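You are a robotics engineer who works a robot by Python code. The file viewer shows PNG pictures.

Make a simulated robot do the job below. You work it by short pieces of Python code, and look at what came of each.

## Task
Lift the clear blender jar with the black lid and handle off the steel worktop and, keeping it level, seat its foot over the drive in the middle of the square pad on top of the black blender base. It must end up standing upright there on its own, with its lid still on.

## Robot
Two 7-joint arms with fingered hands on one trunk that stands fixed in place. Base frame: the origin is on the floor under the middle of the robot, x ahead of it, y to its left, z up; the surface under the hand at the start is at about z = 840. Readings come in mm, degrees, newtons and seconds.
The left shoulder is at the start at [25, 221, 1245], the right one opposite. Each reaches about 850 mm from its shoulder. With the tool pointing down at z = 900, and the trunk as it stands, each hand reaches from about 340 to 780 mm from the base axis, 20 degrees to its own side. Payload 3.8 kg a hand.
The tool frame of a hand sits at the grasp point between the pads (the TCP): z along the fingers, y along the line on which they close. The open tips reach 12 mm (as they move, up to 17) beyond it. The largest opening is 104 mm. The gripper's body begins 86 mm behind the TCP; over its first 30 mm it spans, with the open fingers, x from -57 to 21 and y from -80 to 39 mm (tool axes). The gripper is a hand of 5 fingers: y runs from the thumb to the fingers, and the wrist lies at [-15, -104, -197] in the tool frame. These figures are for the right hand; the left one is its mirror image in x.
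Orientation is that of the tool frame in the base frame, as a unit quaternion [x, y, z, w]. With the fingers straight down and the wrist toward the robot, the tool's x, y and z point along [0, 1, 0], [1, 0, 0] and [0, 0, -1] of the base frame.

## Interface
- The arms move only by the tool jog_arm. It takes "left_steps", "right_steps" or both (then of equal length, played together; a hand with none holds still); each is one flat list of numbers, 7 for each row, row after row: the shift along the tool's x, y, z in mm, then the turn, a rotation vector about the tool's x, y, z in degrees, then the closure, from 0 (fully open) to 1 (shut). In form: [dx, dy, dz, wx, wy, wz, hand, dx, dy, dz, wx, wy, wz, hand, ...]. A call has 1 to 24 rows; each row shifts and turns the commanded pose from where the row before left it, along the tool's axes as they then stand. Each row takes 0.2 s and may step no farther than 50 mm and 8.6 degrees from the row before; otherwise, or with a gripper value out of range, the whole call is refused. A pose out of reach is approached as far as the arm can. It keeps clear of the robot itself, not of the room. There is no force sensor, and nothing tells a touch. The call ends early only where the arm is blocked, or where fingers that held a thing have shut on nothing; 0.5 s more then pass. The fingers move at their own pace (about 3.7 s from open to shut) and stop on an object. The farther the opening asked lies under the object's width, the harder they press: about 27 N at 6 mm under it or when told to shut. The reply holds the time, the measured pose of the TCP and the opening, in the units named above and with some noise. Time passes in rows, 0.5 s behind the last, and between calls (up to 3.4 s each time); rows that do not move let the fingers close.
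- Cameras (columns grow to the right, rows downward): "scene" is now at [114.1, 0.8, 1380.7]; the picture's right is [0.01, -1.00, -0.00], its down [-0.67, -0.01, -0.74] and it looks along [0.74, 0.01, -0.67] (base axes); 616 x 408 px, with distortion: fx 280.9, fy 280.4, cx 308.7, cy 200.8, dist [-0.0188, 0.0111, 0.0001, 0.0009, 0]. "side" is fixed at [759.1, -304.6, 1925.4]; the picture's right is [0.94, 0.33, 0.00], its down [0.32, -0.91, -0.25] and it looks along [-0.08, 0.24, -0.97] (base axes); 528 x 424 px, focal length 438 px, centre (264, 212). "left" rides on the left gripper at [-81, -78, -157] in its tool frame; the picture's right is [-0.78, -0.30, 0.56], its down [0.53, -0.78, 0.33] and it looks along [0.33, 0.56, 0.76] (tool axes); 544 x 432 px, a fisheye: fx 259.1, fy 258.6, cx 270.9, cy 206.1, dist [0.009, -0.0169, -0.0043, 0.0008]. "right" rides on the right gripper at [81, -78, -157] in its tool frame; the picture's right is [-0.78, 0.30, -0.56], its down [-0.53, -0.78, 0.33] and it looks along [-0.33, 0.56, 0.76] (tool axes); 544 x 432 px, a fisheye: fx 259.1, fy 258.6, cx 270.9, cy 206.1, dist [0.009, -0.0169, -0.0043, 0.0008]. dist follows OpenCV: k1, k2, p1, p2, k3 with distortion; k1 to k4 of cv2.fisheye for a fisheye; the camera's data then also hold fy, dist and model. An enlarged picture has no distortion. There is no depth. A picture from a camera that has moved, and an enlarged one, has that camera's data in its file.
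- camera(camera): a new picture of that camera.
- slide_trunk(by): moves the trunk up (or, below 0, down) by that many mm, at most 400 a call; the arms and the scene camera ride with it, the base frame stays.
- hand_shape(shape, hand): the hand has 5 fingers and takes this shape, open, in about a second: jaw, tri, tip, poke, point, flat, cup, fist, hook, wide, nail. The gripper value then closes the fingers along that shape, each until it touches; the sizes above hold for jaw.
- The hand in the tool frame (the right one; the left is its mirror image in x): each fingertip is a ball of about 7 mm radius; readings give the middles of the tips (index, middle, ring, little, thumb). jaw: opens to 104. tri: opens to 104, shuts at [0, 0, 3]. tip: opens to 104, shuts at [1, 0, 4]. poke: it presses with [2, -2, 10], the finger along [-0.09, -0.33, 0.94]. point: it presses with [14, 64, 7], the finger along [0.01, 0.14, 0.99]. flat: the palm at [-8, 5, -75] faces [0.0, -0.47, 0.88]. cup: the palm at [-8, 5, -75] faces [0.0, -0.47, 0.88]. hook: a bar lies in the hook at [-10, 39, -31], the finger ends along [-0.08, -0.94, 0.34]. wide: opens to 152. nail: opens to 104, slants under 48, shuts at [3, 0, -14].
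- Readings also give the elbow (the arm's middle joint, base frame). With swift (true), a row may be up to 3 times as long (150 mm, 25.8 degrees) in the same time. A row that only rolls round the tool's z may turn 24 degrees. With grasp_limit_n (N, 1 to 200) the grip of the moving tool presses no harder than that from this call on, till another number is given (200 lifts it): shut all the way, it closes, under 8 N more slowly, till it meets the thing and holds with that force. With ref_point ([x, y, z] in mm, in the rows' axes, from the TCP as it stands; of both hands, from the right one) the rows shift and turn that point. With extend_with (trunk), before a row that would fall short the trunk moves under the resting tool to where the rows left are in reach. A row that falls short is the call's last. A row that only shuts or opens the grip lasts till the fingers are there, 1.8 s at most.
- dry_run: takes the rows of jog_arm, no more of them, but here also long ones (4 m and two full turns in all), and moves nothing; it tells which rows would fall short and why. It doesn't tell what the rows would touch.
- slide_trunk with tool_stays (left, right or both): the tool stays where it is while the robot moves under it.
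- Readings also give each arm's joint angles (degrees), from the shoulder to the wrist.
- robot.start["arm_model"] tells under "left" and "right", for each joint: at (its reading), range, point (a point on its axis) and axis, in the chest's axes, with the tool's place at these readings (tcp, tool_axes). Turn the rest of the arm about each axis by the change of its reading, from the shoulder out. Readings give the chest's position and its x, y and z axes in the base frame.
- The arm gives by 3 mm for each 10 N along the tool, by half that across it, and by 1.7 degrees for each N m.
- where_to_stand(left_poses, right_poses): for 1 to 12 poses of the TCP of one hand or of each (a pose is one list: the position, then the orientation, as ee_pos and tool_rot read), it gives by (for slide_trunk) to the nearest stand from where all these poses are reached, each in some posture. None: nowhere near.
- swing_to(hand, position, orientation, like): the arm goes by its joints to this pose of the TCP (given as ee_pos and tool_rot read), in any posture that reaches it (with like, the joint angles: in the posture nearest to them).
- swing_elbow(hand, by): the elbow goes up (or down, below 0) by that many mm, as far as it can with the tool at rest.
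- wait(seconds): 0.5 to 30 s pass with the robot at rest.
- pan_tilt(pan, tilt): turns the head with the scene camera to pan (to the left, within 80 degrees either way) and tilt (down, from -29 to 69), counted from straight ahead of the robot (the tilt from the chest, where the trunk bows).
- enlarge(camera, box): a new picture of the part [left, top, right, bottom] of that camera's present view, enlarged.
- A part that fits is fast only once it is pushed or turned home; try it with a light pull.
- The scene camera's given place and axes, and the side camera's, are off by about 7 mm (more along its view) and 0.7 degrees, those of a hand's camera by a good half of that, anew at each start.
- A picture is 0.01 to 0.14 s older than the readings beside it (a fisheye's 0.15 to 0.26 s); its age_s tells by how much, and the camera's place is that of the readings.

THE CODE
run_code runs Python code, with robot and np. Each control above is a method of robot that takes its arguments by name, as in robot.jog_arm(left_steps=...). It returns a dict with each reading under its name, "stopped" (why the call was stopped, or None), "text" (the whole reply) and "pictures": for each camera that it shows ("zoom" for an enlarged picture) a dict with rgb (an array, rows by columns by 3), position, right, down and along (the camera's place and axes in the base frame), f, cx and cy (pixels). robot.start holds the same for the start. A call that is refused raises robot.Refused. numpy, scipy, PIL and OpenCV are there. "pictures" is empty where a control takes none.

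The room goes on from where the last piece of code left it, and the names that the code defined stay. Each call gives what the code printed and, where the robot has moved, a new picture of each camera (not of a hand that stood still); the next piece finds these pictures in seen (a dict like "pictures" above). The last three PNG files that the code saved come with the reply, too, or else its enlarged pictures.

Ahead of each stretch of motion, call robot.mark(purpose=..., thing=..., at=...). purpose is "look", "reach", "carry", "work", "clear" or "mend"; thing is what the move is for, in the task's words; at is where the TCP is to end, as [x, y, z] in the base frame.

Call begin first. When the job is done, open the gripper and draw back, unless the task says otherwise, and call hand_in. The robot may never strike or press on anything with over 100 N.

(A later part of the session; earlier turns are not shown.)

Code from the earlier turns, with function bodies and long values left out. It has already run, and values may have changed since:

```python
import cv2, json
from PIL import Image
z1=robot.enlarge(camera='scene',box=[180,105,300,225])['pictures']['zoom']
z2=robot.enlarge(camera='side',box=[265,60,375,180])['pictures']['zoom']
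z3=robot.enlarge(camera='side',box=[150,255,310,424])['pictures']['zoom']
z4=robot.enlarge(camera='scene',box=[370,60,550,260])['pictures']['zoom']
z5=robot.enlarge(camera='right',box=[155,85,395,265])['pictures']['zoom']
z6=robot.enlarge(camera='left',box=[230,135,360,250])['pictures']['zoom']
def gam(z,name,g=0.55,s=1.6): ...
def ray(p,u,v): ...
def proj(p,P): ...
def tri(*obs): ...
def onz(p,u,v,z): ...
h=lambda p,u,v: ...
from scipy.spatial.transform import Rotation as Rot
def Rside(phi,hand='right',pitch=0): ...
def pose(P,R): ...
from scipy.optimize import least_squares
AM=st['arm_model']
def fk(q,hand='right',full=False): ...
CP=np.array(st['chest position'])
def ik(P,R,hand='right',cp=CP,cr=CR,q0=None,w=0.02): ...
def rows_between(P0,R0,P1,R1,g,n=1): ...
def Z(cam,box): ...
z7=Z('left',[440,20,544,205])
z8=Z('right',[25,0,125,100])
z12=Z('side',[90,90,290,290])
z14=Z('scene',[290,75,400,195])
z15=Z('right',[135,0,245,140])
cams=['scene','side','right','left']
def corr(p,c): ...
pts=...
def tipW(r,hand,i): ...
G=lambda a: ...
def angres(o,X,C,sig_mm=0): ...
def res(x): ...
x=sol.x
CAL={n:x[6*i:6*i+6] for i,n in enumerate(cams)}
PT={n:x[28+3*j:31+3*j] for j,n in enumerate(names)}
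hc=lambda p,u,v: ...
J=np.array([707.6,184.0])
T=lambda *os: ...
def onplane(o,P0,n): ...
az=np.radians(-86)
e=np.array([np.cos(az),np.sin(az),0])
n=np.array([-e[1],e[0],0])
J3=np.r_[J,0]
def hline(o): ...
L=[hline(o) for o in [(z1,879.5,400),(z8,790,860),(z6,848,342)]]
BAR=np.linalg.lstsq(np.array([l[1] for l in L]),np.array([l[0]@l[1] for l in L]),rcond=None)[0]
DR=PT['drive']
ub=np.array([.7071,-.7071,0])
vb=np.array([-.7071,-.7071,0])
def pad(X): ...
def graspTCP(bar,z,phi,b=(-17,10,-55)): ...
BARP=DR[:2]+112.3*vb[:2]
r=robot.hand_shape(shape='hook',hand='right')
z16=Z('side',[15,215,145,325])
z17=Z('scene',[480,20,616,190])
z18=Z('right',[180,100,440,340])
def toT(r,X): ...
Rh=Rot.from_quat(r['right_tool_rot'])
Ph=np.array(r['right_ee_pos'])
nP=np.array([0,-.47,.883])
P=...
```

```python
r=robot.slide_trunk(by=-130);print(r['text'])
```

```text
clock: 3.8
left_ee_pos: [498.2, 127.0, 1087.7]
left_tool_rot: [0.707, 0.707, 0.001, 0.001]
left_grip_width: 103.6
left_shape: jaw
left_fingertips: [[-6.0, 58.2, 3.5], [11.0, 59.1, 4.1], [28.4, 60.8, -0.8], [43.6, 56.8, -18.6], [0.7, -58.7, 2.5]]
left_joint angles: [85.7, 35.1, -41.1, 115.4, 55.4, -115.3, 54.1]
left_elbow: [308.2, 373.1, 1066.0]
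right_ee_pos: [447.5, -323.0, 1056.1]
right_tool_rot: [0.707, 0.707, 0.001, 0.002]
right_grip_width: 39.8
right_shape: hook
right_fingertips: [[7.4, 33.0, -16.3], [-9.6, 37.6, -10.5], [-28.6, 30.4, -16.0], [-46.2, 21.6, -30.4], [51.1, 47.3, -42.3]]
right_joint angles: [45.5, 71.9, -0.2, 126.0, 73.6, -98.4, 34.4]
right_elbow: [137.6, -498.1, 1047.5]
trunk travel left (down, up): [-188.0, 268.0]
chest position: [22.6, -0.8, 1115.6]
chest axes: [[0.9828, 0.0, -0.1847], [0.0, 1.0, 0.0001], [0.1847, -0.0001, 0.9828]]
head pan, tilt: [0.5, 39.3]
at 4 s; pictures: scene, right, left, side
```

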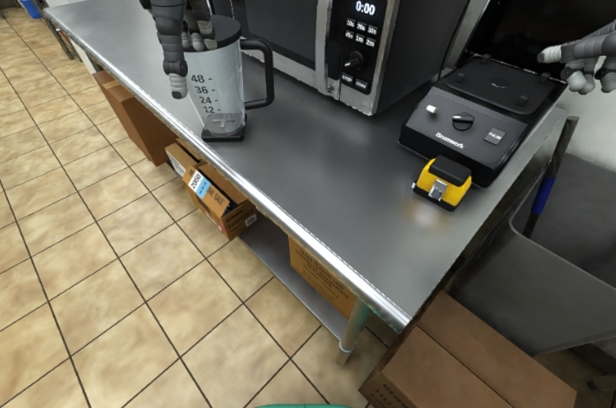

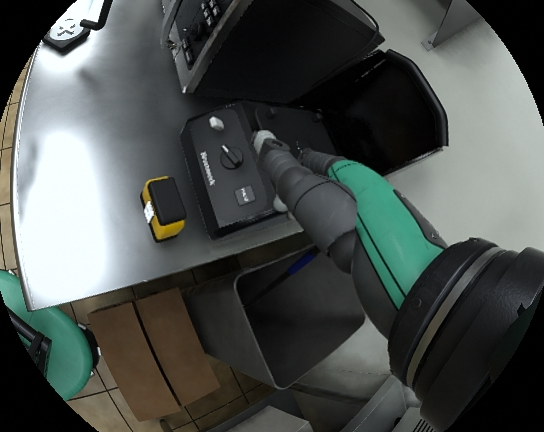

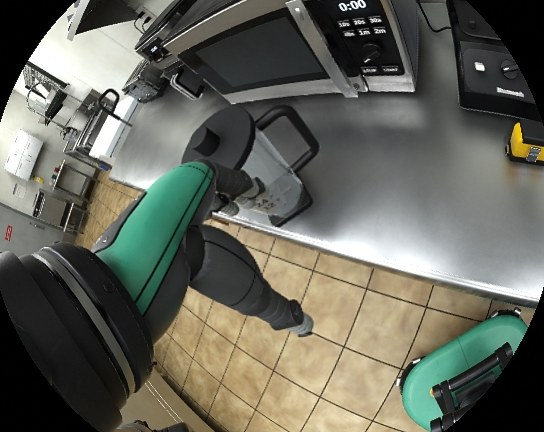

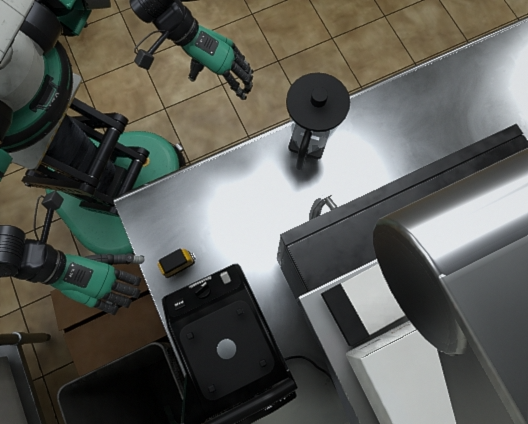

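```python
from scipy.interpolate import PchipInterpolator
from scipy.spatial.transform import RotationSpline
d45=np.array([.7071,.7071,0])
edge=np.array([onplane((z15,*o),PT['mwhandle_top'],d45) for o in [(516,209),(447,375),(410,540),(396,680),(411,777)]]);print(edge)
tl=T((z14,433,125),(z15,493,146));print(tl);wd=(tl[0]-edge[0])@d45
edge=np.array([[np.interp(z,edge[::-1,2],edge[::-1,k]) for k in range(3)] for z in np.linspace(885,1114,30)])
MWH=np.concatenate([edge+d45*s for s in np.linspace(0,wd,6)])
def seg(a,b,ra,rb,n=5): return [np.r_[np.array(a)*(1-t)+np.array(b)*t,ra*(1-t)+rb*t] for t in np.linspace(0,1,n)]
FING=[[(12.3,27.2,-74.5),(11,60.8,-50),(9,52,-26),(7.4,33,-16.3)],[(-9,30.6,-72.7),(-9,67.7,-46),(-9,58,-20),(-9.6,37.6,-10.5)],[(-30,26.4,-75),(-29.4,61.4,-49.5),(-29,51,-25),(-28.6,30.4,-16)],[(-47,18.6,-79),(-49,46,-58),(-48,39,-39),(-46.2,21.6,-30.4)]]
HS=[]
for f in FING: HS+=seg(f[0],f[1],10,9)+seg(f[1],f[2],9,8)+seg(f[2],f[3],8,7)
NF=len(HS)
HS+=seg((13,-33,-96),(30,7.5,-73),13,11)+seg((30,7.5,-73),(51,47,-42),11,8,7)
for f in FING: HS+=seg(f[0],(f[0][0]*.6-6,-40,-112),11,16,8)
HS+=seg((-15,-55,-132),(-15,-104,-197),42,55)+seg((30,-75,-155),(85,-80,-160),12,25)
HS=np.array(HS)
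def boxd(X,c,R,hs):
    q=np.abs((X-c)@R)-hs;return np.linalg.norm(np.maximum(q,0),axis=1)+np.minimum(q.max(1),0)
RP=np.stack([ub,vb,[0,0,1]],1);D0=np.r_[DR[:2],0]
def pbox(X,u,v,z): return boxd(X,D0+RP@[np.mean(u),np.mean(v),np.mean(z)],RP,np.array([np.ptp(u),np.ptp(v),np.ptp(z)])/2)
print('mw',pad(PT['mwcorner']),pad(PT['colon']),pad(PT['mwknob']))
tp=T((z12,457,725),(z4,433,738),(z7,748,982));print('tape',tp,pad(tp[0]))
def jard(X,Jc=J,z0=841):
    rr=np.linalg.norm(X[:,:2]-Jc,axis=1);z=X[:,2]-z0+841
    body=np.hypot(np.maximum(rr-np.interp(z,[841,860,874,1043],[60,60,47,67]),0),np.maximum(z-1043,0))
    lid=np.hypot(np.maximum(rr-70.5,0),np.maximum(np.abs(z-1050)-8,0));return np.minimum(body,lid)
e=np.r_[(BAR-J)/np.linalg.norm(BAR-J),0]
HPROF=np.array([s[:2] for s in seg((64,1025),(97,1025),0,0,8)+seg((97,1025),(108,1020),0,0,3)+seg((108,1020),(112.4,1009),0,0,3)+seg((112.4,1009),(112.4,918),0,0,24)+seg((112.4,918),(108,907),0,0,3)+seg((108,907),(97,903),0,0,3)+seg((97,903),(50,903),0,0,10)])
HND=np.array([J3+e*a+[0,0,b] for a,b in HPROF])
cloud=lambda X,C:np.linalg.norm(X[:,None]-C[None],axis=2).min(1)
LEFT=np.array([tipW(r,'left',i) for i in range(5)]+[[525,115,1160],[560,115,1130],[440,127,1150],[422,43,1243],[395,142,1285]])
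def env(X,rad):
    return dict(mwh=cloud(X,MWH)-rad,mw=pbox(X,(-146,230),(-750,-183),(841,1148))-rad,base=pbox(X,(-175,125),(-103,103),(841,964))-rad,tape=cloud(X,tp[0][None]-[0,0,30])-55-rad,table=X[:,2]-841-rad,left=cloud(X,LEFT)-15-rad)
def clear(P,R):
    X=P+R.apply(HS[:,:3]);rad=HS[:,3];d=env(X,rad);d.update(jar=jard(X)-rad,handle=cloud(X,HND)-8.4-rad)
    return {k:int(round(v.min())) for k,v in d.items()}
def G_(phi,by,bz,pitch=-8,z=964):
    R=Rside(phi,pitch=pitch);return np.r_[BAR,z]-R.apply([-17,by,bz])+np.array([0,0,0.14*0*(bz+58)]),R
def path_rows(poses,gs):
    out=[]
    for (a,Ra),(b,Rb),g in zip(poses[:-1],poses[1:],gs): out+=rows_between(a,Ra,b,Rb,g)
    return out
def cur(r): return np.array(r['right_ee_pos'],float),Rot.from_quat(r['right_tool_rot'])
def spline(keys,ts,n,ease=True):
    ps=PchipInterpolator(ts,np.array([k[0] for k in keys]));R0=keys[-1][1]
    rs=PchipInterpolator(ts,np.array([(k[1]*R0.inv()).as_rotvec() for k in keys]))
    s=np.linspace(0,1,n+1)
    if ease:
        v=np.minimum(1,np.minimum(np.arange(n)+.7,n-np.arange(n)-.3)/2.5);s=np.r_[0,np.cumsum(v)/v.sum()]
    return [(ps(t),Rot.from_rotvec(rs(t))*R0) for t in ts[0]+s*(ts[-1]-ts[0])]
Pc,Rc=cur(r);W1=G_(58,14,24,z=967)
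mid=(np.array([560,-130,1030.]),Rc*Rot.from_rotvec((Rc.inv()*W1[1]).as_rotvec()*.58))
path=spline([(Pc,Rc),mid,W1],[0,.55,1],21)
cp=np.array(r['chest position']);cr=np.array(r['chest axes']).T;q=np.array(r['right_joint angles'])
for P,R in path:
    q,er=ik(P,R,cp=cp,cr=cr,q0=q);print(P,clear(P,R),q.round(0),round(er,1),cp+cr@fk(q,full=True)[2][3])
for a in [(62,8,0),(67,1,-18),(72,-3,-30),(76,-1,-42),(80,7,-52),(80,8,-58)]:
    print(a,clear(*G_(*a)))
rows=path_rows(path,[0]*21);A=np.array(rows).reshape(-1,7);print(np.linalg.norm(A[:,:3],axis=1).max(),np.linalg.norm(A[:,3:6],axis=1).max())
print(robot.dry_run(right_steps=rows+rows_between(*W1,*G_(80,8,-58),0))['text'])
```

```text
[[ 782.7  -44.6 1114.4]
 [ 775.   -36.9 1060.7]
 [ 772.6  -34.5  999. ]
 [ 774.5  -36.4  935.7]
 [ 782.9  -44.7  884.5]]
(array([ 796.8,  -28.5, 1116.5]), array([0.5, 0.5]))
mw [-115.3 -186.1 1146.3] [-142.8 -245.2 1069.5] [-164.1 -248.5  970.7]
tape (array([ 507.4, -240.9,  911.5]), array([0.8, 0.8, 1.2])) [-230.8   37.9  911.5]
[ 447.5 -323.  1056.1] {'mwh': 359, 'mw': 254, 'base': 97, 'tape': 145, 'table': 219, 'left': 247, 'jar': 427, 'handle': 400} [ 46.  72.  -1. 126.  73. -98.  34.] 0.0 [ 139.  -498.9 1050.1]
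[ 449.9 -318.3 1055.9] {'mwh': 355, 'mw': 251, 'base': 96, 'tape': 143, 'table': 219, 'left': 246, 'jar': 423, 'handle': 396} [ 45.  71.  -1. 126.  73. -98.  36.] 0.0 [ 140.5 -497.8 1047. ]
[ 456.  -306.8 1055.2] {'mwh': 346, 'mw': 242, 'base': 96, 'tape': 139, 'table': 218, 'left': 243, 'jar': 414, 'handle': 387} [ 45.  69.   0. 126.  73. -96.  38.] 0.0 [ 144.  -494.9 1039.3]
[ 465.4 -289.5 1053.8] {'mwh': 332, 'mw': 229, 'base': 95, 'tape': 131, 'table': 216, 'left': 239, 'jar': 400, 'handle': 375} [ 43.  67.   1. 126.  72. -94.  42.] 0.0 [ 148.8 -490.  1027.2]
[ 475.2 -271.9 1052.1] {'mwh': 318, 'mw': 215, 'base': 91, 'tape': 125, 'table': 214, 'left': 235, 'jar': 387, 'handle': 362} [ 42.  64.   1. 127.  71. -91.  46.] 0.0 [ 153.4 -484.2 1014.2]
[ 485.4 -253.9 1049.9] {'mwh': 304, 'mw': 202, 'base': 88, 'tape': 119, 'table': 209, 'left': 230, 'jar': 373, 'handle': 348} [ 40.  61.   1. 127.  69. -88.  50.] 0.0 [ 157.6 -477.4 1000.6]
[ 496.  -235.5 1047.4] {'mwh': 289, 'mw': 189, 'base': 84, 'tape': 112, 'table': 204, 'left': 225, 'jar': 359, 'handle': 334} [ 39.  58.   0. 128.  67. -84.  54.] 0.0 [ 161.5 -469.4  986.5]
[ 507.  -216.8 1044.7] {'mwh': 275, 'mw': 176, 'base': 80, 'tape': 105, 'table': 198, 'left': 220, 'jar': 345, 'handle': 320} [ 38.  55.  -0. 128.  63. -81.  58.] 0.0 [ 165.3 -460.   971.9]
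[ 518.4 -197.8 1041.6] {'mwh': 260, 'mw': 163, 'base': 74, 'tape': 98, 'table': 191, 'left': 214, 'jar': 331, 'handle': 306} [ 37.  51.  -2. 128.  60. -77.  61.] 0.0 [ 168.9 -449.1  956.8]
[ 530.1 -178.5 1038.4] {'mwh': 245, 'mw': 151, 'base': 68, 'tape': 91, 'table': 183, 'left': 209, 'jar': 316, 'handle': 290} [ 36.  48.  -4. 128.  56. -73.  65.] 0.0 [ 172.4 -436.2  941.4]
[ 542.1 -158.9 1035.1] {'mwh': 230, 'mw': 134, 'base': 62, 'tape': 87, 'table': 175, 'left': 203, 'jar': 300, 'handle': 273} [ 35.  44.  -6. 128.  51. -70.  68.] 0.0 [ 175.7 -421.2  925.8]
[ 554.4 -139.  1031.6] {'mwh': 214, 'mw': 118, 'base': 56, 'tape': 88, 'table': 166, 'left': 196, 'jar': 284, 'handle': 251} [ 34.  39.  -8. 127.  46. -66.  71.] 0.0 [ 178.7 -403.9  910.2]
[ 567.  -118.8 1027.9] {'mwh': 194, 'mw': 103, 'base': 52, 'tape': 91, 'table': 158, 'left': 191, 'jar': 265, 'handle': 229} [ 33.  35. -10. 125.  41. -62.  74.] 0.0 [ 181.2 -383.9  895. ]
[ 580.2  -98.1 1023.7] {'mwh': 173, 'mw': 90, 'base': 47, 'tape': 86, 'table': 149, 'left': 185, 'jar': 244, 'handle': 206} [ 32.  30. -13. 123.  35. -57.  76.] 0.0 [ 183.  -361.2  880.4]
[ 594.   -77.  1018.8] {'mwh': 152, 'mw': 78, 'base': 43, 'tape': 80, 'table': 140, 'left': 181, 'jar': 222, 'handle': 181} [ 31.  24. -15. 121.  30. -53.  79.] 0.0 [ 184.  -335.7  867.3]
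[ 608.3  -55.5 1013.4] {'mwh': 130, 'mw': 68, 'base': 44, 'tape': 71, 'table': 131, 'left': 178, 'jar': 199, 'handle': 156} [ 31.  19. -17. 117.  25. -47.  80.] 0.0 [ 184.4 -307.9  856.2]
[ 623.1  -33.6 1007.4] {'mwh': 108, 'mw': 64, 'base': 59, 'tape': 62, 'table': 121, 'left': 177, 'jar': 177, 'handle': 131} [ 30.  13. -18. 113.  20. -42.  82.] 0.0 [ 184.4 -278.2  847.9]
[ 638.3  -11.3 1001.1] {'mwh': 88, 'mw': 67, 'base': 80, 'tape': 56, 'table': 103, 'left': 179, 'jar': 155, 'handle': 104} [ 30.   7. -19. 108.  16. -36.  83.] 0.0 [ 184.6 -247.   843.2]
[654.   11.3 994.4] {'mwh': 70, 'mw': 73, 'base': 102, 'tape': 59, 'table': 82, 'left': 166, 'jar': 134, 'handle': 78} [ 30.   1. -19. 101.  12. -29.  84.] 0.0 [ 185.4 -215.   842.5]
[670.   34.3 987.4] {'mwh': 58, 'mw': 78, 'base': 117, 'tape': 69, 'table': 62, 'left': 153, 'jar': 112, 'handle': 51} [ 31.  -6. -18.  94.   8. -21.  85.] 0.0 [ 187.9 -183.   846.4]
[681.1  50.1 982.5] {'mwh': 50, 'mw': 82, 'base': 128, 'tape': 82, 'table': 48, 'left': 139, 'jar': 96, 'handle': 34} [ 32. -10. -17.  88.   7. -16.  85.] 0.0 [ 191.2 -162.1  852. ]
[685.7  56.7 980.5] {'mwh': 48, 'mw': 84, 'base': 132, 'tape': 88, 'table': 42, 'left': 134, 'jar': 90, 'handle': 26} [ 32. -12. -17.  86.   6. -14.  85.] 0.0 [ 193.  -153.8  855. ]
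(62, 8, 0) {'mwh': 40, 'mw': 82, 'base': 125, 'tape': 91, 'table': 43, 'left': 126, 'jar': 73, 'handle': 11}
(67, 1, -18) {'mwh': 39, 'mw': 80, 'base': 109, 'tape': 93, 'table': 45, 'left': 126, 'jar': 62, 'handle': 7}
(72, -3, -30) {'mwh': 45, 'mw': 82, 'base': 95, 'tape': 94, 'table': 47, 'left': 130, 'jar': 52, 'handle': 10}
(76, -1, -42) {'mwh': 58, 'mw': 91, 'base': 92, 'tape': 99, 'table': 48, 'left': 128, 'jar': 38, 'handle': 12}
(80, 7, -52) {'mwh': 73, 'mw': 105, 'base': 92, 'tape': 102, 'table': 50, 'left': 125, 'jar': 22, 'handle': 5}
(80, 8, -58) {'mwh': 78, 'mw': 110, 'base': 97, 'tape': 108, 'table': 51, 'left': 119, 'jar': 17, 'handle': 0}
28.893153550227353 5.932562768565324
every row is in reach
right fingertips at the last pose, as now bent (base frame): [[742.0, 104.0, 993.0], [748.0, 112.0, 976.0], [741.0, 110.0, 958.0], [730.0, 99.0, 938.0], [752.0, 71.0, 1031.0]]
at 4 s; pictures: scene, side
```

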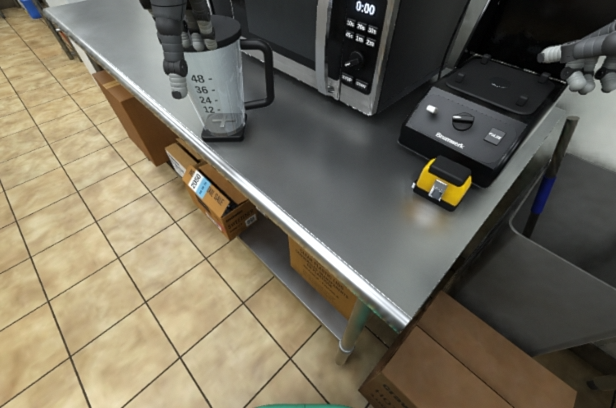

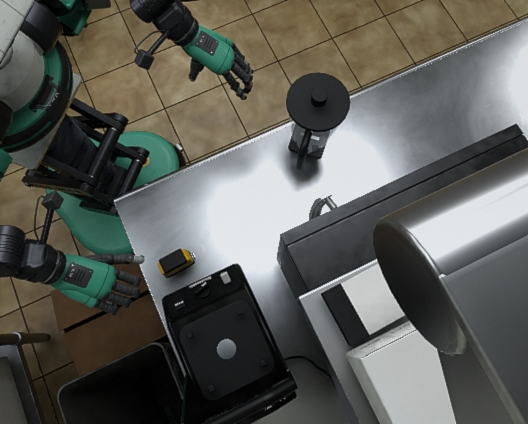

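```python
robot.mark(purpose='reach',thing='blender jar handle',at=[float(a) for a in G_(80,8,-58)[0]])
pA=spline(path[:13],np.r_[0,np.cumsum([np.linalg.norm(path[i+1][0]-path[i][0]) for i in range(12)])],12)
A=np.array(path_rows(pA,[0]*12)).reshape(-1,7);print(np.linalg.norm(A[:,:3],axis=1).max(),np.linalg.norm(A[:,3:6],axis=1).max())
r=robot.jog_arm(right_steps=path_rows(pA,[0]*12));CMD=pA[-1]
def show(r):
    print('stopped',r['stopped'],'t',r['clock'])
    for k in r:
        if k.startswith('right_') or k=='chest position': print(k,r[k])
    P,R=cur(r);print('err',P-CMD[0],np.degrees((R*CMD[1].inv()).as_rotvec()))
show(r)
```

```text
24.04323450204985 7.146376028725747
stopped None t 6.6
right_ee_pos [566.2, -117.2, 1028.9]
right_tool_rot [0.692, 0.52, 0.437, -0.244]
right_grip_width 39.8
right_shape hook
right_fingertips [[7.4, 33.0, -16.3], [-9.6, 37.6, -10.5], [-28.6, 30.4, -16.0], [-46.2, 21.6, -30.4], [51.1, 47.3, -42.3]]
right_joint angles [33.1, 35.6, -10.6, 125.9, 41.2, -61.7, 74.9]
right_elbow [183.0, -383.5, 895.0]
chest position [23.3, -0.3, 1115.6]
err [-0.8  1.6  1. ] [ 0.1  0.3 -0. ]
at 7 s; pictures: scene, right, side
```

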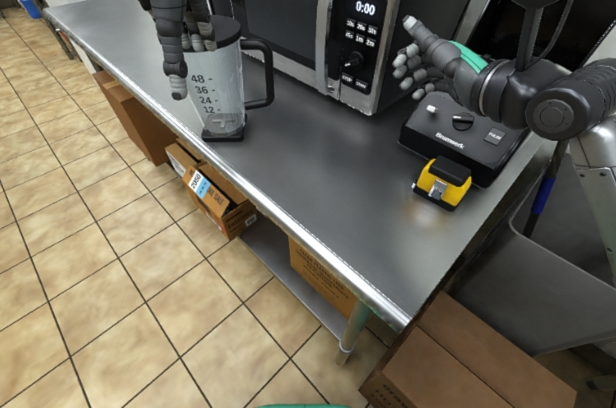

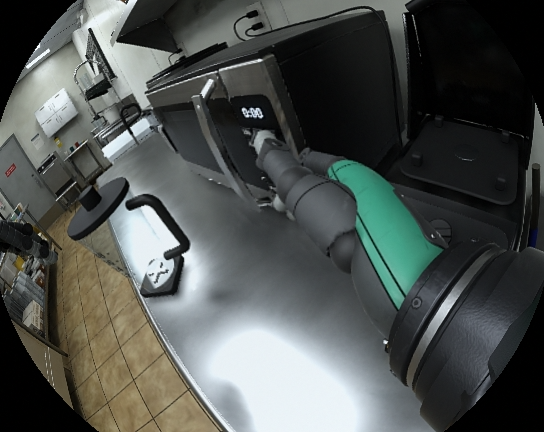

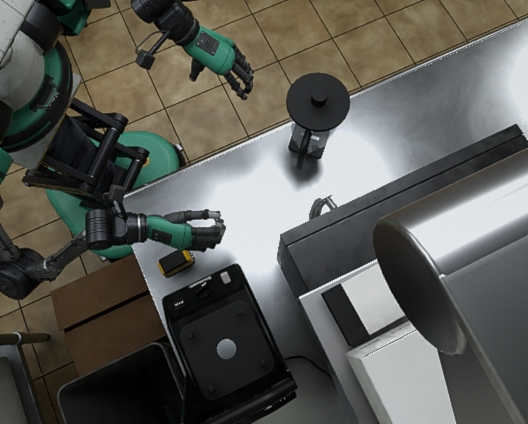

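```python
rB=r
cp=np.array(r['chest position']);cr=np.array(r['chest axes']).T
def elb(q): return cp+cr@fk(q,full=True)[2][3]
def wri(q): return cp+cr@fk(q,full=True)[2][5]
def swing(q,P,R,by):
    lo,hi=np.array(AM['right']['range']).T;Pc=cr.T@(P-cp);Rc=cr.T@R.as_matrix();z0=elb(q)[2]
    for zz in np.linspace(0,by,8)[1:]:
        def f(q):
            p,rr=fk(q);return np.r_[p-Pc,5*np.degrees(Rot.from_matrix(rr.T@Rc).as_rotvec()),elb(q)[2]-z0-zz]
        q=least_squares(f,q,bounds=(lo,hi)).x
    return q
GR=G_(80,8,-58)
def jarpose(x,y,dz,yaw,G=GR,J0=np.r_[J,841]):
    Rz=Rot.from_euler('z',yaw,degrees=True);return np.array([x,y,841+dz])+Rz.apply(G[0]-J0),Rz*G[1]
carry=[(707.6,184,0,0),(707.6,184,30,0),(685,90,70,-5),(650,-15,120,-14),(605,-130,155,-28),(615,-270,160,-42),(670,-350,158,-47),(697.4,-377,150,-47),(697.4,-377,123,-47)]
full=path[13:]+[G_(*a) for a in [(62,8,0),(67,1,-18),(72,-3,-30),(76,-1,-42),(80,7,-52)]]+spline([jarpose(*c) for c in carry],np.arange(len(carry)),24,False)
for by in (120,180):
    q=swing(np.array(r['right_joint angles']),*CMD,by);print('by',by,q.round(0),elb(q))
    for i,(P,R) in enumerate(full):
        q,er=ik(P,R,cp=cp,cr=cr,q0=q);E=elb(q);W=wri(q);X=np.linspace(E,W,10);d=env(X,np.full(10,55))
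        if i%2: print(P,q.round(0),round(er,1),E.round(0),{k:int(v.min()) for k,v in d.items() if k in('table','tape','base','left')},{k:v for k,v in clear(P,R).items() if k not in('jar','handle')})
z19=Z('right',[60,170,200,310]);z20=Z('right',[385,100,535,215]);z19['cam']=z20['cam']='right'
def ov(z,Ps,name,g=.55,cal=None):
    im=cv2.resize((255*(z['rgb']/255.)**g).astype(np.uint8),None,fx=2,fy=2,interpolation=cv2.INTER_CUBIC)
    for u,v in proj(corr(z,CAL[z['cam']] if cal is None else cal),Ps)*2+.5:
        if abs(u)<5000 and abs(v)<5000: cv2.circle(im,(int(round(u)),int(round(v))),2,(255,0,0),-1)
    Image.fromarray(im).save(name)
circ=lambda c,rad,z,n=48:np.array([[c[0]+rad*np.cos(t),c[1]+rad*np.sin(t),z] for t in np.linspace(0,2*np.pi,n,endpoint=False)])
nE=np.array([-e[1],e[0],0])
def sq(hw,z,rc=8):
    o=[]
    for k in range(4):
        c=np.array([np.cos(np.pi/4+k*np.pi/2),np.sin(np.pi/4+k*np.pi/2)])*np.sqrt(2)*(hw-rc)
        o+=[c+rc*np.array([np.cos(t),np.sin(t)]) for t in k*np.pi/2+np.linspace(0,np.pi/2,4)]
        o.append(hw*np.array([np.cos(k*np.pi/2),np.sin(k*np.pi/2)]))
    return np.array([J3+a*e+b*nE+[0,0,z] for a,b in o])
JM=np.concatenate([HND,circ(J,70,1057),circ(J,17,1081,16),sq(46,856),sq(46,841),[PT['blade'],PT['knob']]])
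PADP=np.array([PT[k] for k in ['drive','A','B','C','D','pulse']])
ov(z19,JM,'a.png');ov(z20,PADP,'b.png');ov(z1,JM,'c.png')
```

```text
. 111.] 0.0 [ 201. -435.  963.] {'base': 110, 'tape': 93, 'table': 66, 'left': 240} {'mwh': 152, 'mw': 78, 'base': 43, 'tape': 80, 'table': 140, 'left': 181}
[ 623.1  -33.6 1007.4] [ 43.  35. -37. 113.  10. -36. 117.] 0.0 [ 214. -374.  909.] {'base': 109, 'tape': 55, 'table': 13, 'left': 226} {'mwh': 108, 'mw': 64, 'base': 59, 'tape': 62, 'table': 121, 'left': 177}
[654.   11.3 994.4] [ 39.  18. -34. 102.  -5. -28. 121.] 0.0 [ 217. -295.  870.] {'base': 123, 'tape': 40, 'table': -25, 'left': 191} {'mwh': 70, 'mw': 73, 'base': 102, 'tape': 59, 'table': 82, 'left': 166}
[681.1  50.1 982.5] [ 36.   1. -28.  88. -18. -17. 123.] 0.0 [ 212. -213.  856.] {'base': 140, 'tape': 61, 'table': -39, 'left': 168} {'mwh': 50, 'mw': 82, 'base': 128, 'tape': 82, 'table': 48, 'left': 139}
[703.3  73.1 980.8] [ 43.  -0. -30.  78. -15. -11. 125.] 0.0 [ 239. -206.  874.] {'base': 127, 'tape': 55, 'table': -21, 'left': 156} {'mwh': 40, 'mw': 82, 'base': 125, 'tape': 91, 'table': 43, 'left': 126}
[722.8  96.5 985. ] [ 57.   7. -44.  66.  -3.  -2. 132.] 0.0 [ 288. -234.  922.] {'base': 95, 'tape': 25, 'table': 25, 'left': 156} {'mwh': 45, 'mw': 82, 'base': 95, 'tape': 94, 'table': 47, 'left': 130}
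[713.1 121.  988.1] [ 65.   9. -55.  60.   2.   5. 140.] 0.0 [ 309. -242.  950.] {'base': 91, 'tape': 23, 'table': 49, 'left': 151} {'mwh': 73, 'mw': 105, 'base': 92, 'tape': 102, 'table': 50, 'left': 125}
[713.2 127.  997.8] [ 66.   8. -56.  61.   2.   4. 140.] 0.0 [ 312. -240.  955.] {'base': 95, 'tape': 28, 'table': 58, 'left': 141} {'mwh': 78, 'mw': 110, 'base': 97, 'tape': 111, 'table': 60, 'left': 117}
[ 713.2  127.  1018.9] [ 68.  10. -57.  63.   3.   1. 142.] 0.0 [ 317. -247.  965.] {'base': 95, 'tape': 32, 'table': 68, 'left': 129} {'mwh': 79, 'mw': 110, 'base': 98, 'tape': 119, 'table': 81, 'left': 112}
[ 697.7   71.9 1044.5] [ 66.  21. -56.  78.   5.  -6. 143.] 0.0 [ 303. -304.  962.] {'base': 77, 'tape': 23, 'table': 66, 'left': 159} {'mwh': 40, 'mw': 81, 'base': 78, 'tape': 86, 'table': 106, 'left': 131}
[ 672.9   -1.  1075.4] [ 62.  34. -52.  95.   7. -13. 145.] 0.0 [ 273. -366.  965.] {'base': 72, 'tape': 38, 'table': 68, 'left': 212} {'mwh': 44, 'mw': 48, 'base': 76, 'tape': 65, 'table': 137, 'left': 176}
[ 641.6  -71.6 1108.9] [ 57.  46. -44. 109.   7. -22. 149.] 0.0 [ 234. -418.  974.] {'base': 84, 'tape': 77, 'table': 77, 'left': 238} {'mwh': 109, 'mw': 29, 'base': 85, 'tape': 83, 'table': 171, 'left': 218}
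[ 595.2 -144.1 1136.6] [ 46.  59. -31. 125.   5. -31. 157.] 0.0 [ 176. -465.  991.] {'base': 124, 'tape': 127, 'table': 95, 'left': 258} {'mwh': 199, 'mw': 93, 'base': 107, 'tape': 124, 'table': 198, 'left': 248}
[ 582.  -228.2 1146.5] [ 31.  72. -16. 129.   0. -34. 168.] 0.0 [ 123. -497. 1026.] {'base': 136, 'tape': 156, 'table': 130, 'left': 301} {'mwh': 275, 'mw': 160, 'base': 114, 'tape': 145, 'table': 208, 'left': 296}
[ 581.  -316.1 1148.9] [  5.  72.  13. 127.   2. -33. 166.] 0.0 [  83. -501. 1023.] {'base': 144, 'tape': 179, 'table': 127, 'left': 352} {'mwh': 352, 'mw': 229, 'base': 117, 'tape': 169, 'table': 211, 'left': 353}
[ 613.6 -374.3 1147.9] [ 12.  73.   7. 117.   2. -29. 166.] 0.0 [  93. -502. 1028.] {'base': 134, 'tape': 184, 'table': 131, 'left': 389} {'mwh': 389, 'mw': 249, 'base': 118, 'tape': 183, 'table': 210, 'left': 390}
[ 644.5 -405.8 1145.3] [ 25.  72.  -5. 107.   4. -24. 162.] 0.0 [ 114. -498. 1026.] {'base': 129, 'tape': 188, 'table': 130, 'left': 417} {'mwh': 408, 'mw': 250, 'base': 116, 'tape': 189, 'table': 207, 'left': 417}
[ 659.5 -419.9 1138.9] [ 31.  70. -10. 102.   5. -21. 160.] 0.0 [ 125. -495. 1022.] {'base': 124, 'tape': 189, 'table': 126, 'left': 432} {'mwh': 417, 'mw': 250, 'base': 110, 'tape': 189, 'table': 201, 'left': 433}
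[ 659.5 -419.9 1123.4] [ 28.  68.  -8. 102.   2. -20. 161.] 0.0 [ 124. -491. 1010.] {'base': 113, 'tape': 178, 'table': 114, 'left': 437} {'mwh': 417, 'mw': 250, 'base': 95, 'tape': 178, 'table': 185, 'left': 438}
by 180 [ 80.  72. -70. 126.  39. -35. 115.] [ 177.4 -489.5 1077.1]
[ 594.   -77.  1018.8] [ 70.  61. -64. 121.  18. -34. 133.] 0.0 [ 211. -463. 1034.] {'base': 112, 'tape': 93, 'table': 138, 'left': 240} {'mwh': 152, 'mw': 78, 'base': 43, 'tape': 80, 'table': 140, 'left': 181}
[ 623.1  -33.6 1007.4] [ 60.  47. -58. 113.  -0. -34. 145.] 0.0 [ 237. -418.  978.] {'base': 101, 'tape': 58, 'table': 81, 'left': 226} {'mwh': 108, 'mw': 64, 'base': 59, 'tape': 62, 'table': 121, 'left': 177}
[654.   11.3 994.4] [ 52.  31. -53. 102. -18. -31. 153.] 0.0 [ 250. -351.  923.] {'base': 115, 'tape': 35, 'table': 27, 'left': 191} {'mwh': 70, 'mw': 73, 'base': 102, 'tape': 59, 'table': 82, 'left': 166}
[681.1  50.1 982.5] [ 47.  15. -46.  88. -37. -25. 162.] 0.0 [ 248. -277.  888.] {'base': 140, 'tape': 42, 'table': -7, 'left': 168} {'mwh': 50, 'mw': 82, 'base': 128, 'tape': 82, 'table': 48, 'left': 139}
[703.3  73.1 980.8] [ 50.  10. -44.  78. -40. -17. 166.] 0.0 [ 264. -250.  897.] {'base': 127, 'tape': 39, 'table': 0, 'left': 156} {'mwh': 40, 'mw': 82, 'base': 125, 'tape': 91, 'table': 43, 'left': 126}
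[722.8  96.5 985. ] [ 58.   8. -47.  66. -37.  -2. 168.] 0.0 [ 291. -239.  926.] {'base': 95, 'tape': 23, 'table': 29, 'left': 156} {'mwh': 45, 'mw': 82, 'base': 95, 'tape': 94, 'table': 47, 'left': 130}
[713.1 121.  988.1] [ 62.   7. -50.  60. -35.   6. 171.] 0.0 [ 303. -234.  941.] {'base': 91, 'tape': 25, 'table': 44, 'left': 151} {'mwh': 73, 'mw': 105, 'base': 92, 'tape': 102, 'table': 50, 'left': 125}
[713.2 127.  997.8] [ 64.   7. -51.  61. -34.   4. 172.] 0.0 [ 307. -234.  947.] {'base': 96, 'tape': 29, 'table': 50, 'left': 141} {'mwh': 78, 'mw': 110, 'base': 97, 'tape': 111, 'table': 60, 'left': 117}
[ 713.2  127.  1018.9] [ 67.   9. -56.  63. -29.   2. 172.] 0.0 [ 316. -245.  962.] {'base': 95, 'tape': 33, 'table': 65, 'left': 129} {'mwh': 79, 'mw': 110, 'base': 98, 'tape': 119, 'table': 81, 'left': 112}
[ 697.7   71.9 1044.5] [ 69.  23. -61.  78. -20.  -6. 172.] 0.0 [ 307. -311.  974.] {'base': 77, 'tape': 25, 'table': 78, 'left': 159} {'mwh': 40, 'mw': 81, 'base': 78, 'tape': 86, 'table': 106, 'left': 131}
[ 672.9   -1.  1075.4] [ 69.  38. -61.  95. -13. -14. 172.] 0.0 [ 280. -381.  993.] {'base': 70, 'tape': 43, 'table': 96, 'left': 212} {'mwh': 44, 'mw': 48, 'base': 76, 'tape': 65, 'table': 137, 'left': 176}
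[ 641.6  -71.6 1108.9] [ 68.  52. -58. 109.  -7. -22. 172.] 0.0 [ 239. -436. 1015.] {'base': 86, 'tape': 81, 'table': 118, 'left': 238} {'mwh': 109, 'mw': 29, 'base': 85, 'tape': 83, 'table': 171, 'left': 218}
[ 595.2 -144.1 1136.6] [ 58.  66. -46. 125.  -3. -31. 172.] 0.0 [ 177. -480. 1031.] {'base': 125, 'tape': 127, 'table': 135, 'left': 258} {'mwh': 199, 'mw': 93, 'base': 107, 'tape': 124, 'table': 198, 'left': 248}
[ 582.  -228.2 1146.5] [ 33.  74. -19. 129.  -2. -34. 172.] 0.0 [ 122. -500. 1038.] {'base': 136, 'tape': 156, 'table': 141, 'left': 301} {'mwh': 275, 'mw': 160, 'base': 114, 'tape': 145, 'table': 208, 'left': 296}
[ 581.  -316.1 1148.9] [  4.  73.  13. 127.   2. -33. 167.] 0.0 [  82. -502. 1027.] {'base': 144, 'tape': 179, 'table': 130, 'left': 352} {'mwh': 352, 'mw': 229, 'base': 117, 'tape': 169, 'table': 211, 'left': 353}
[ 613.6 -374.3 1147.9] [ 12.  74.   7. 117.   2. -29. 167.] 0.0 [  93. -503. 1031.] {'base': 134, 'tape': 184, 'table': 135, 'left': 389} {'mwh': 389, 'mw': 249, 'base': 118, 'tape': 183, 'table': 210, 'left': 390}
[ 644.5 -405.8 1145.3] [ 25.  72.  -5. 107.   4. -24. 164.] 0.0 [ 114. -499. 1028.] {'base': 129, 'tape': 188, 'table': 132, 'left': 417} {'mwh': 408, 'mw': 250, 'base': 116, 'tape': 189, 'table': 207, 'left': 417}
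[ 659.5 -419.9 1138.9] [ 31.  71. -10. 102.   4. -21. 161.] 0.0 [ 125. -495. 1024.] {'base': 124, 'tape': 189, 'table': 127, 'left': 432} {'mwh': 417, 'mw': 250, 'base': 110, 'tape': 189, 'table': 201, 'left': 433}
[ 659.5 -419.9 1123.4] [ 28.  69.  -8. 102.   2. -20. 162.] 0.0 [ 123. -492. 1012.] {'base': 113, 'tape': 178, 'table': 115, 'left': 437} {'mwh': 417, 'mw': 250, 'base': 95, 'tape': 178, 'table': 185, 'left': 438}
at 7 s; pictures: a.png, b.png, c.png
```

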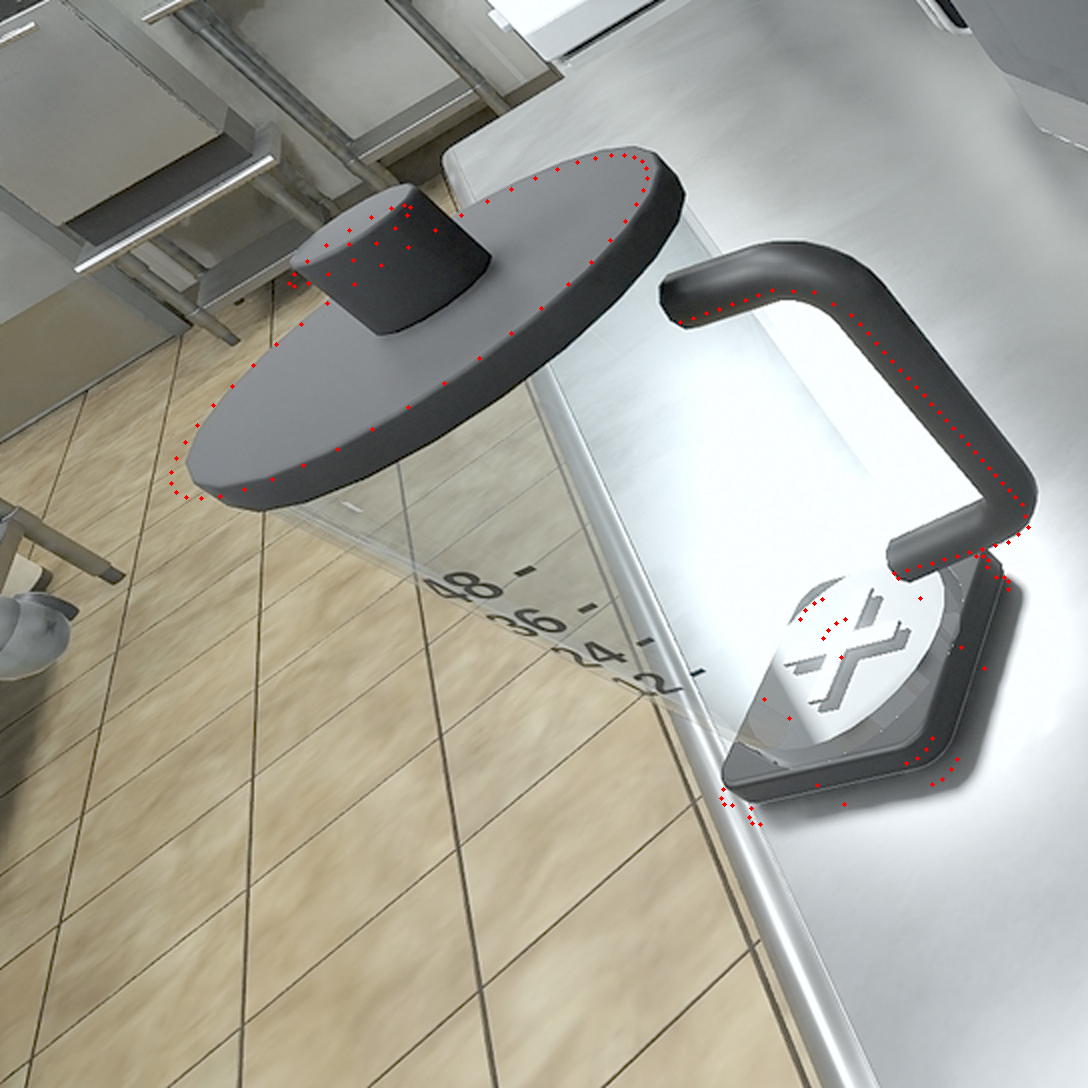

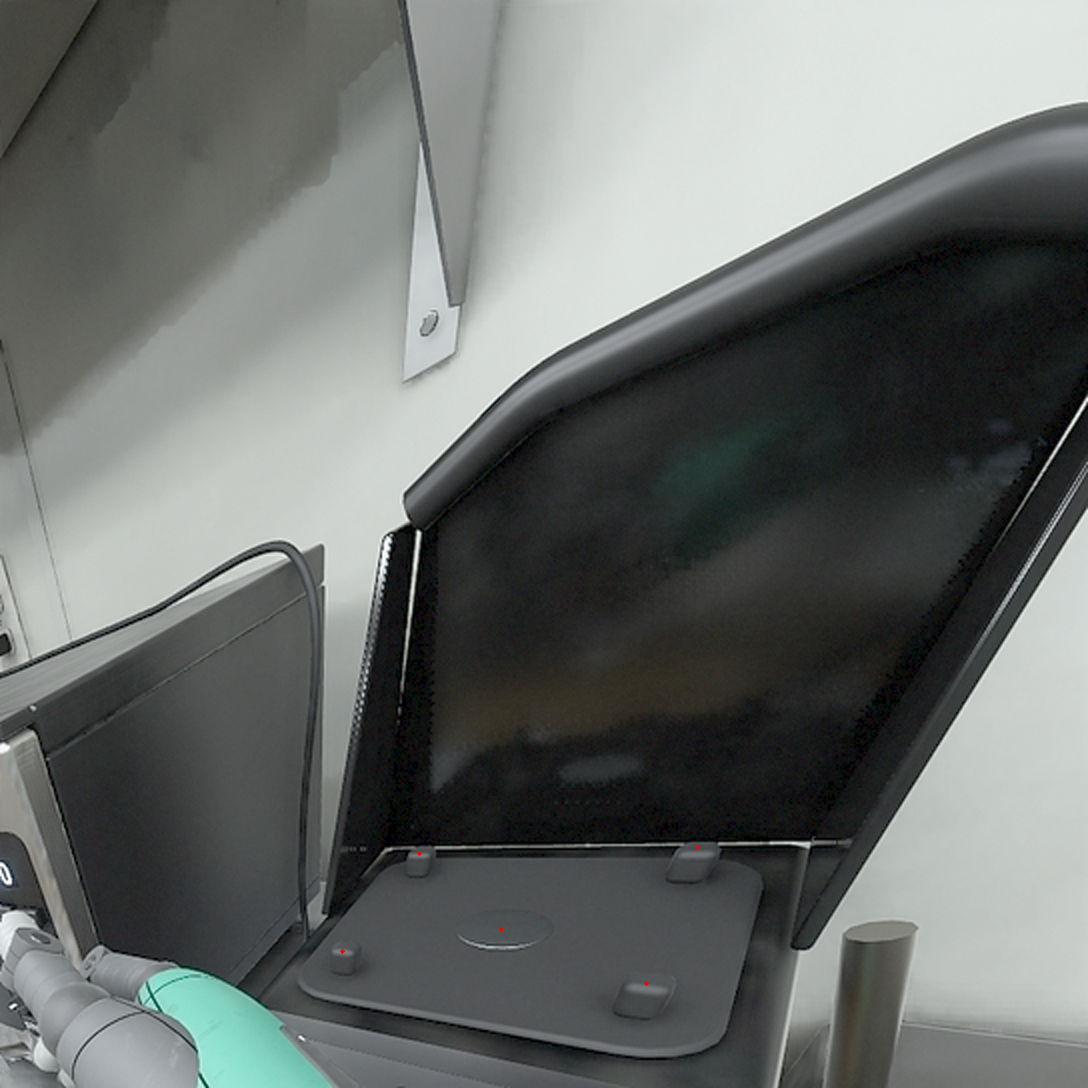

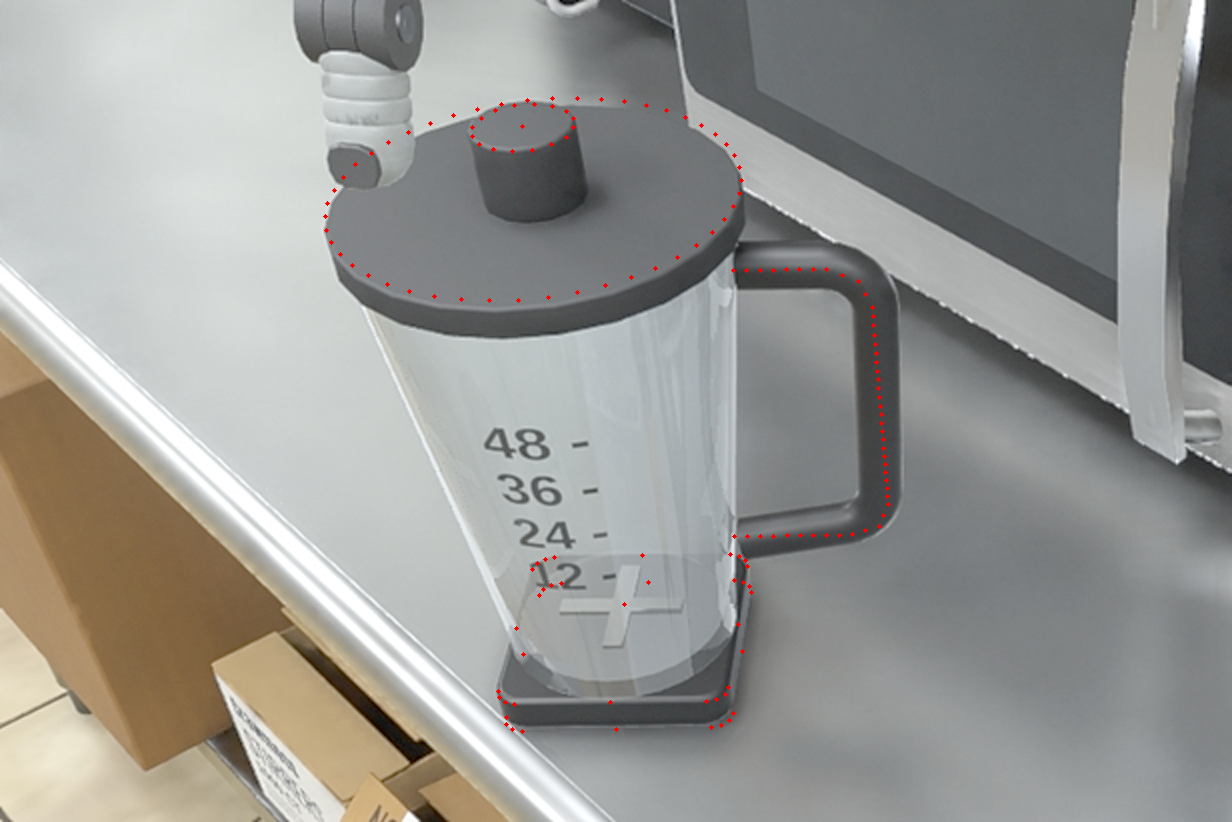

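```python
for k,o in dict(knob=(z19,354,225),blade=(z19,848,650),drive=(z20,505,929),A=(z20,344,951),B=(z20,650,988),C=(z20,699,851),D=(z20,420,855)).items(): pts[k].append(o)
pts['screw']=[(z20,429,322),(z17,530,17)]
names=list(pts);x=np.r_[x,T(*pts['screw'])[0]]
sol=least_squares(res,x,loss='soft_l1',x_scale='jac');x=sol.x
CAL={n:x[6*i:6*i+6] for i,n in enumerate(cams)};PT={n:x[28+3*j:31+3*j] for j,n in enumerate(names)}
print({k:v.round(2).tolist() for k,v in CAL.items()},np.abs(sol.fun).max())
for n in names: print(n,PT[n],tri(*[hc(*o) for o in pts[n]])[1])
J=(PT['knob'][:2]+PT['blade'][:2])/2;J3=np.r_[J,0];DR=PT['drive'];D0=np.r_[DR[:2],0]
print('roots',T((z1,735,266),(z8,660,672),(z2,448,512),(z6,578,345),(z19,678,301)),T((z1,735,538),(z8,695,896),(z6,745,588),(z19,901,561)))
print('foot',T((z1,727,720),(z6,869,797),(z8,655,993),(z2,308,634),(z19,945,758)))
# bar line from planes
PL=[]
for z,a,b in [(z1,(878,320),(880,480)),(z8,(783,800),(796,920)),(z6,(815,290),(880,395)),(z19,(876,330),(978,460))]:
    o,d1=ray(*hc(z,*a));_,d2=ray(*hc(z,*b));nn=np.cross(d1,d2);PL.append((o,nn/np.linalg.norm(nn)))
def barat(z):
    A=np.array([nn[:2] for o,nn in PL]);b=np.array([nn@o-nn[2]*z for o,nn in PL]);s=np.linalg.lstsq(A,b,rcond=None)[0];return s,A@s-b
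for z in (920,965,1010):
    s,er=barat(z);print(z,s,er,np.linalg.norm(s-J),np.degrees(np.arctan2(*(s-J)[::-1])))
for nm,os in dict(wingR_bot=[(z4,757,512),(z5,574,752),(z7,1020,546),(z3,310,598),(z20,800,945)],wingL_top=[(z4,597,80),(z5,772,204),(z20,388,535)],rimcorner=[(z4,700,50),(z5,885,250),(z20,545,385)]).items():
    X,er=T(*os);print(nm,X,pad(X),er)
print([pad(onplane((z20,*o),D0+96*vb,vb)) for o in [(800,945),(940,690),(1070,475)]])
```

```text
{'scene': [5.55, -4.69, -3.72, -0.41, 0.61, 0.13], 'side': [-3.98, 5.6, 0.92, 0.29, -0.08, -0.0], 'right': [1.89, 0.49, -9.01, -0.29, 0.28, 0.27], 'left': [-3.74, 1.39, -4.65, 0.2, 0.15, 0.15]} 3.165678866877413
drive [ 696.1 -377.8  964.3] [0.3 1.2 0.6 1.  0.7]
A [ 697.4 -296.4  979.5] [0.8 0.6 0.4 0.3 0.2]
B [ 615.9 -376.7  979.7] [0.5 0.2 1.4 1.2 1. ]
C [ 696.5 -458.3  979.8] [0.2 0.3 0.5 0.8]
D [ 777.  -377.6  979.7] [0.3 0.4 0.2 0.6 1.1]
pulse [ 563.  -326.2  936.5] [0.9 0.5 0.6 0.2]
blade [707.1 182.5 868.6] [1.5 1.4 0.8 1.1]
knob [ 708.   182.9 1082.6] [1.7 0.4 1.4 3. ]
estop [ 80.1 142.1 269.8] [1.5 1.5]
colon [ 769.3 -103.5 1068.7] [0.7 0.5 1.1]
mwcorner [ 747.  -164.8 1145.4] [0.2 1.2 0.7 1. ]
mwhandle_top [ 782.4  -45.2 1113.6] [1.5 0.2 1.5]
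mwhandle_bot [781.9 -45.2 884.2] [1.1 0.3 1. ]
mwknob [756.1 -86.  970.2] [0.2 0.2]
screw [1011.  -475.3 1227.3] [0.8 0.8]
roots (array([ 709.1,  116.9, 1028.7]), array([2.1, 0.9, 1.1, 1.6, 2.8])) (array([708.8, 132. , 903.2]), array([1.4, 2. , 0.6, 3. ]))
foot (array([666.8, 138.9, 843.8]), array([2.3, 1.5, 2.2, 1.2, 2. ]))
920 [709.8  74.1] [ 0.2  0.8 -0.2 -0.8] 108.64355770815548 -88.82783193101257
965 [709.9  71.2] [-0.1  0.3  0.  -0.3] 111.51701734827303 -88.80451088548769
1010 [710.   68.3] [-0.3 -0.1  0.3  0.1] 114.39049453551607 -88.78236148086516
wingR_bot [ 636.  -452.8  960.2] [ 10.6  95.5 960.2] [1.5 1.5 1.8 0.8 1.3]
wingL_top [ 818.3 -364.2 1144. ] [  76.8  -96.  1144. ] [0.3 0.6 0.5]
rimcorner [ 794.  -407.  1171.5] [  89.8  -48.6 1171.5] [3.8 3.8 4.1]
[array([ 21.4,  96. , 953.1]), array([  71.7,   96. , 1034.6]), array([  86.9,   96. , 1089.9])]
at 7 s; pictures: none, as the robot has not moved
```

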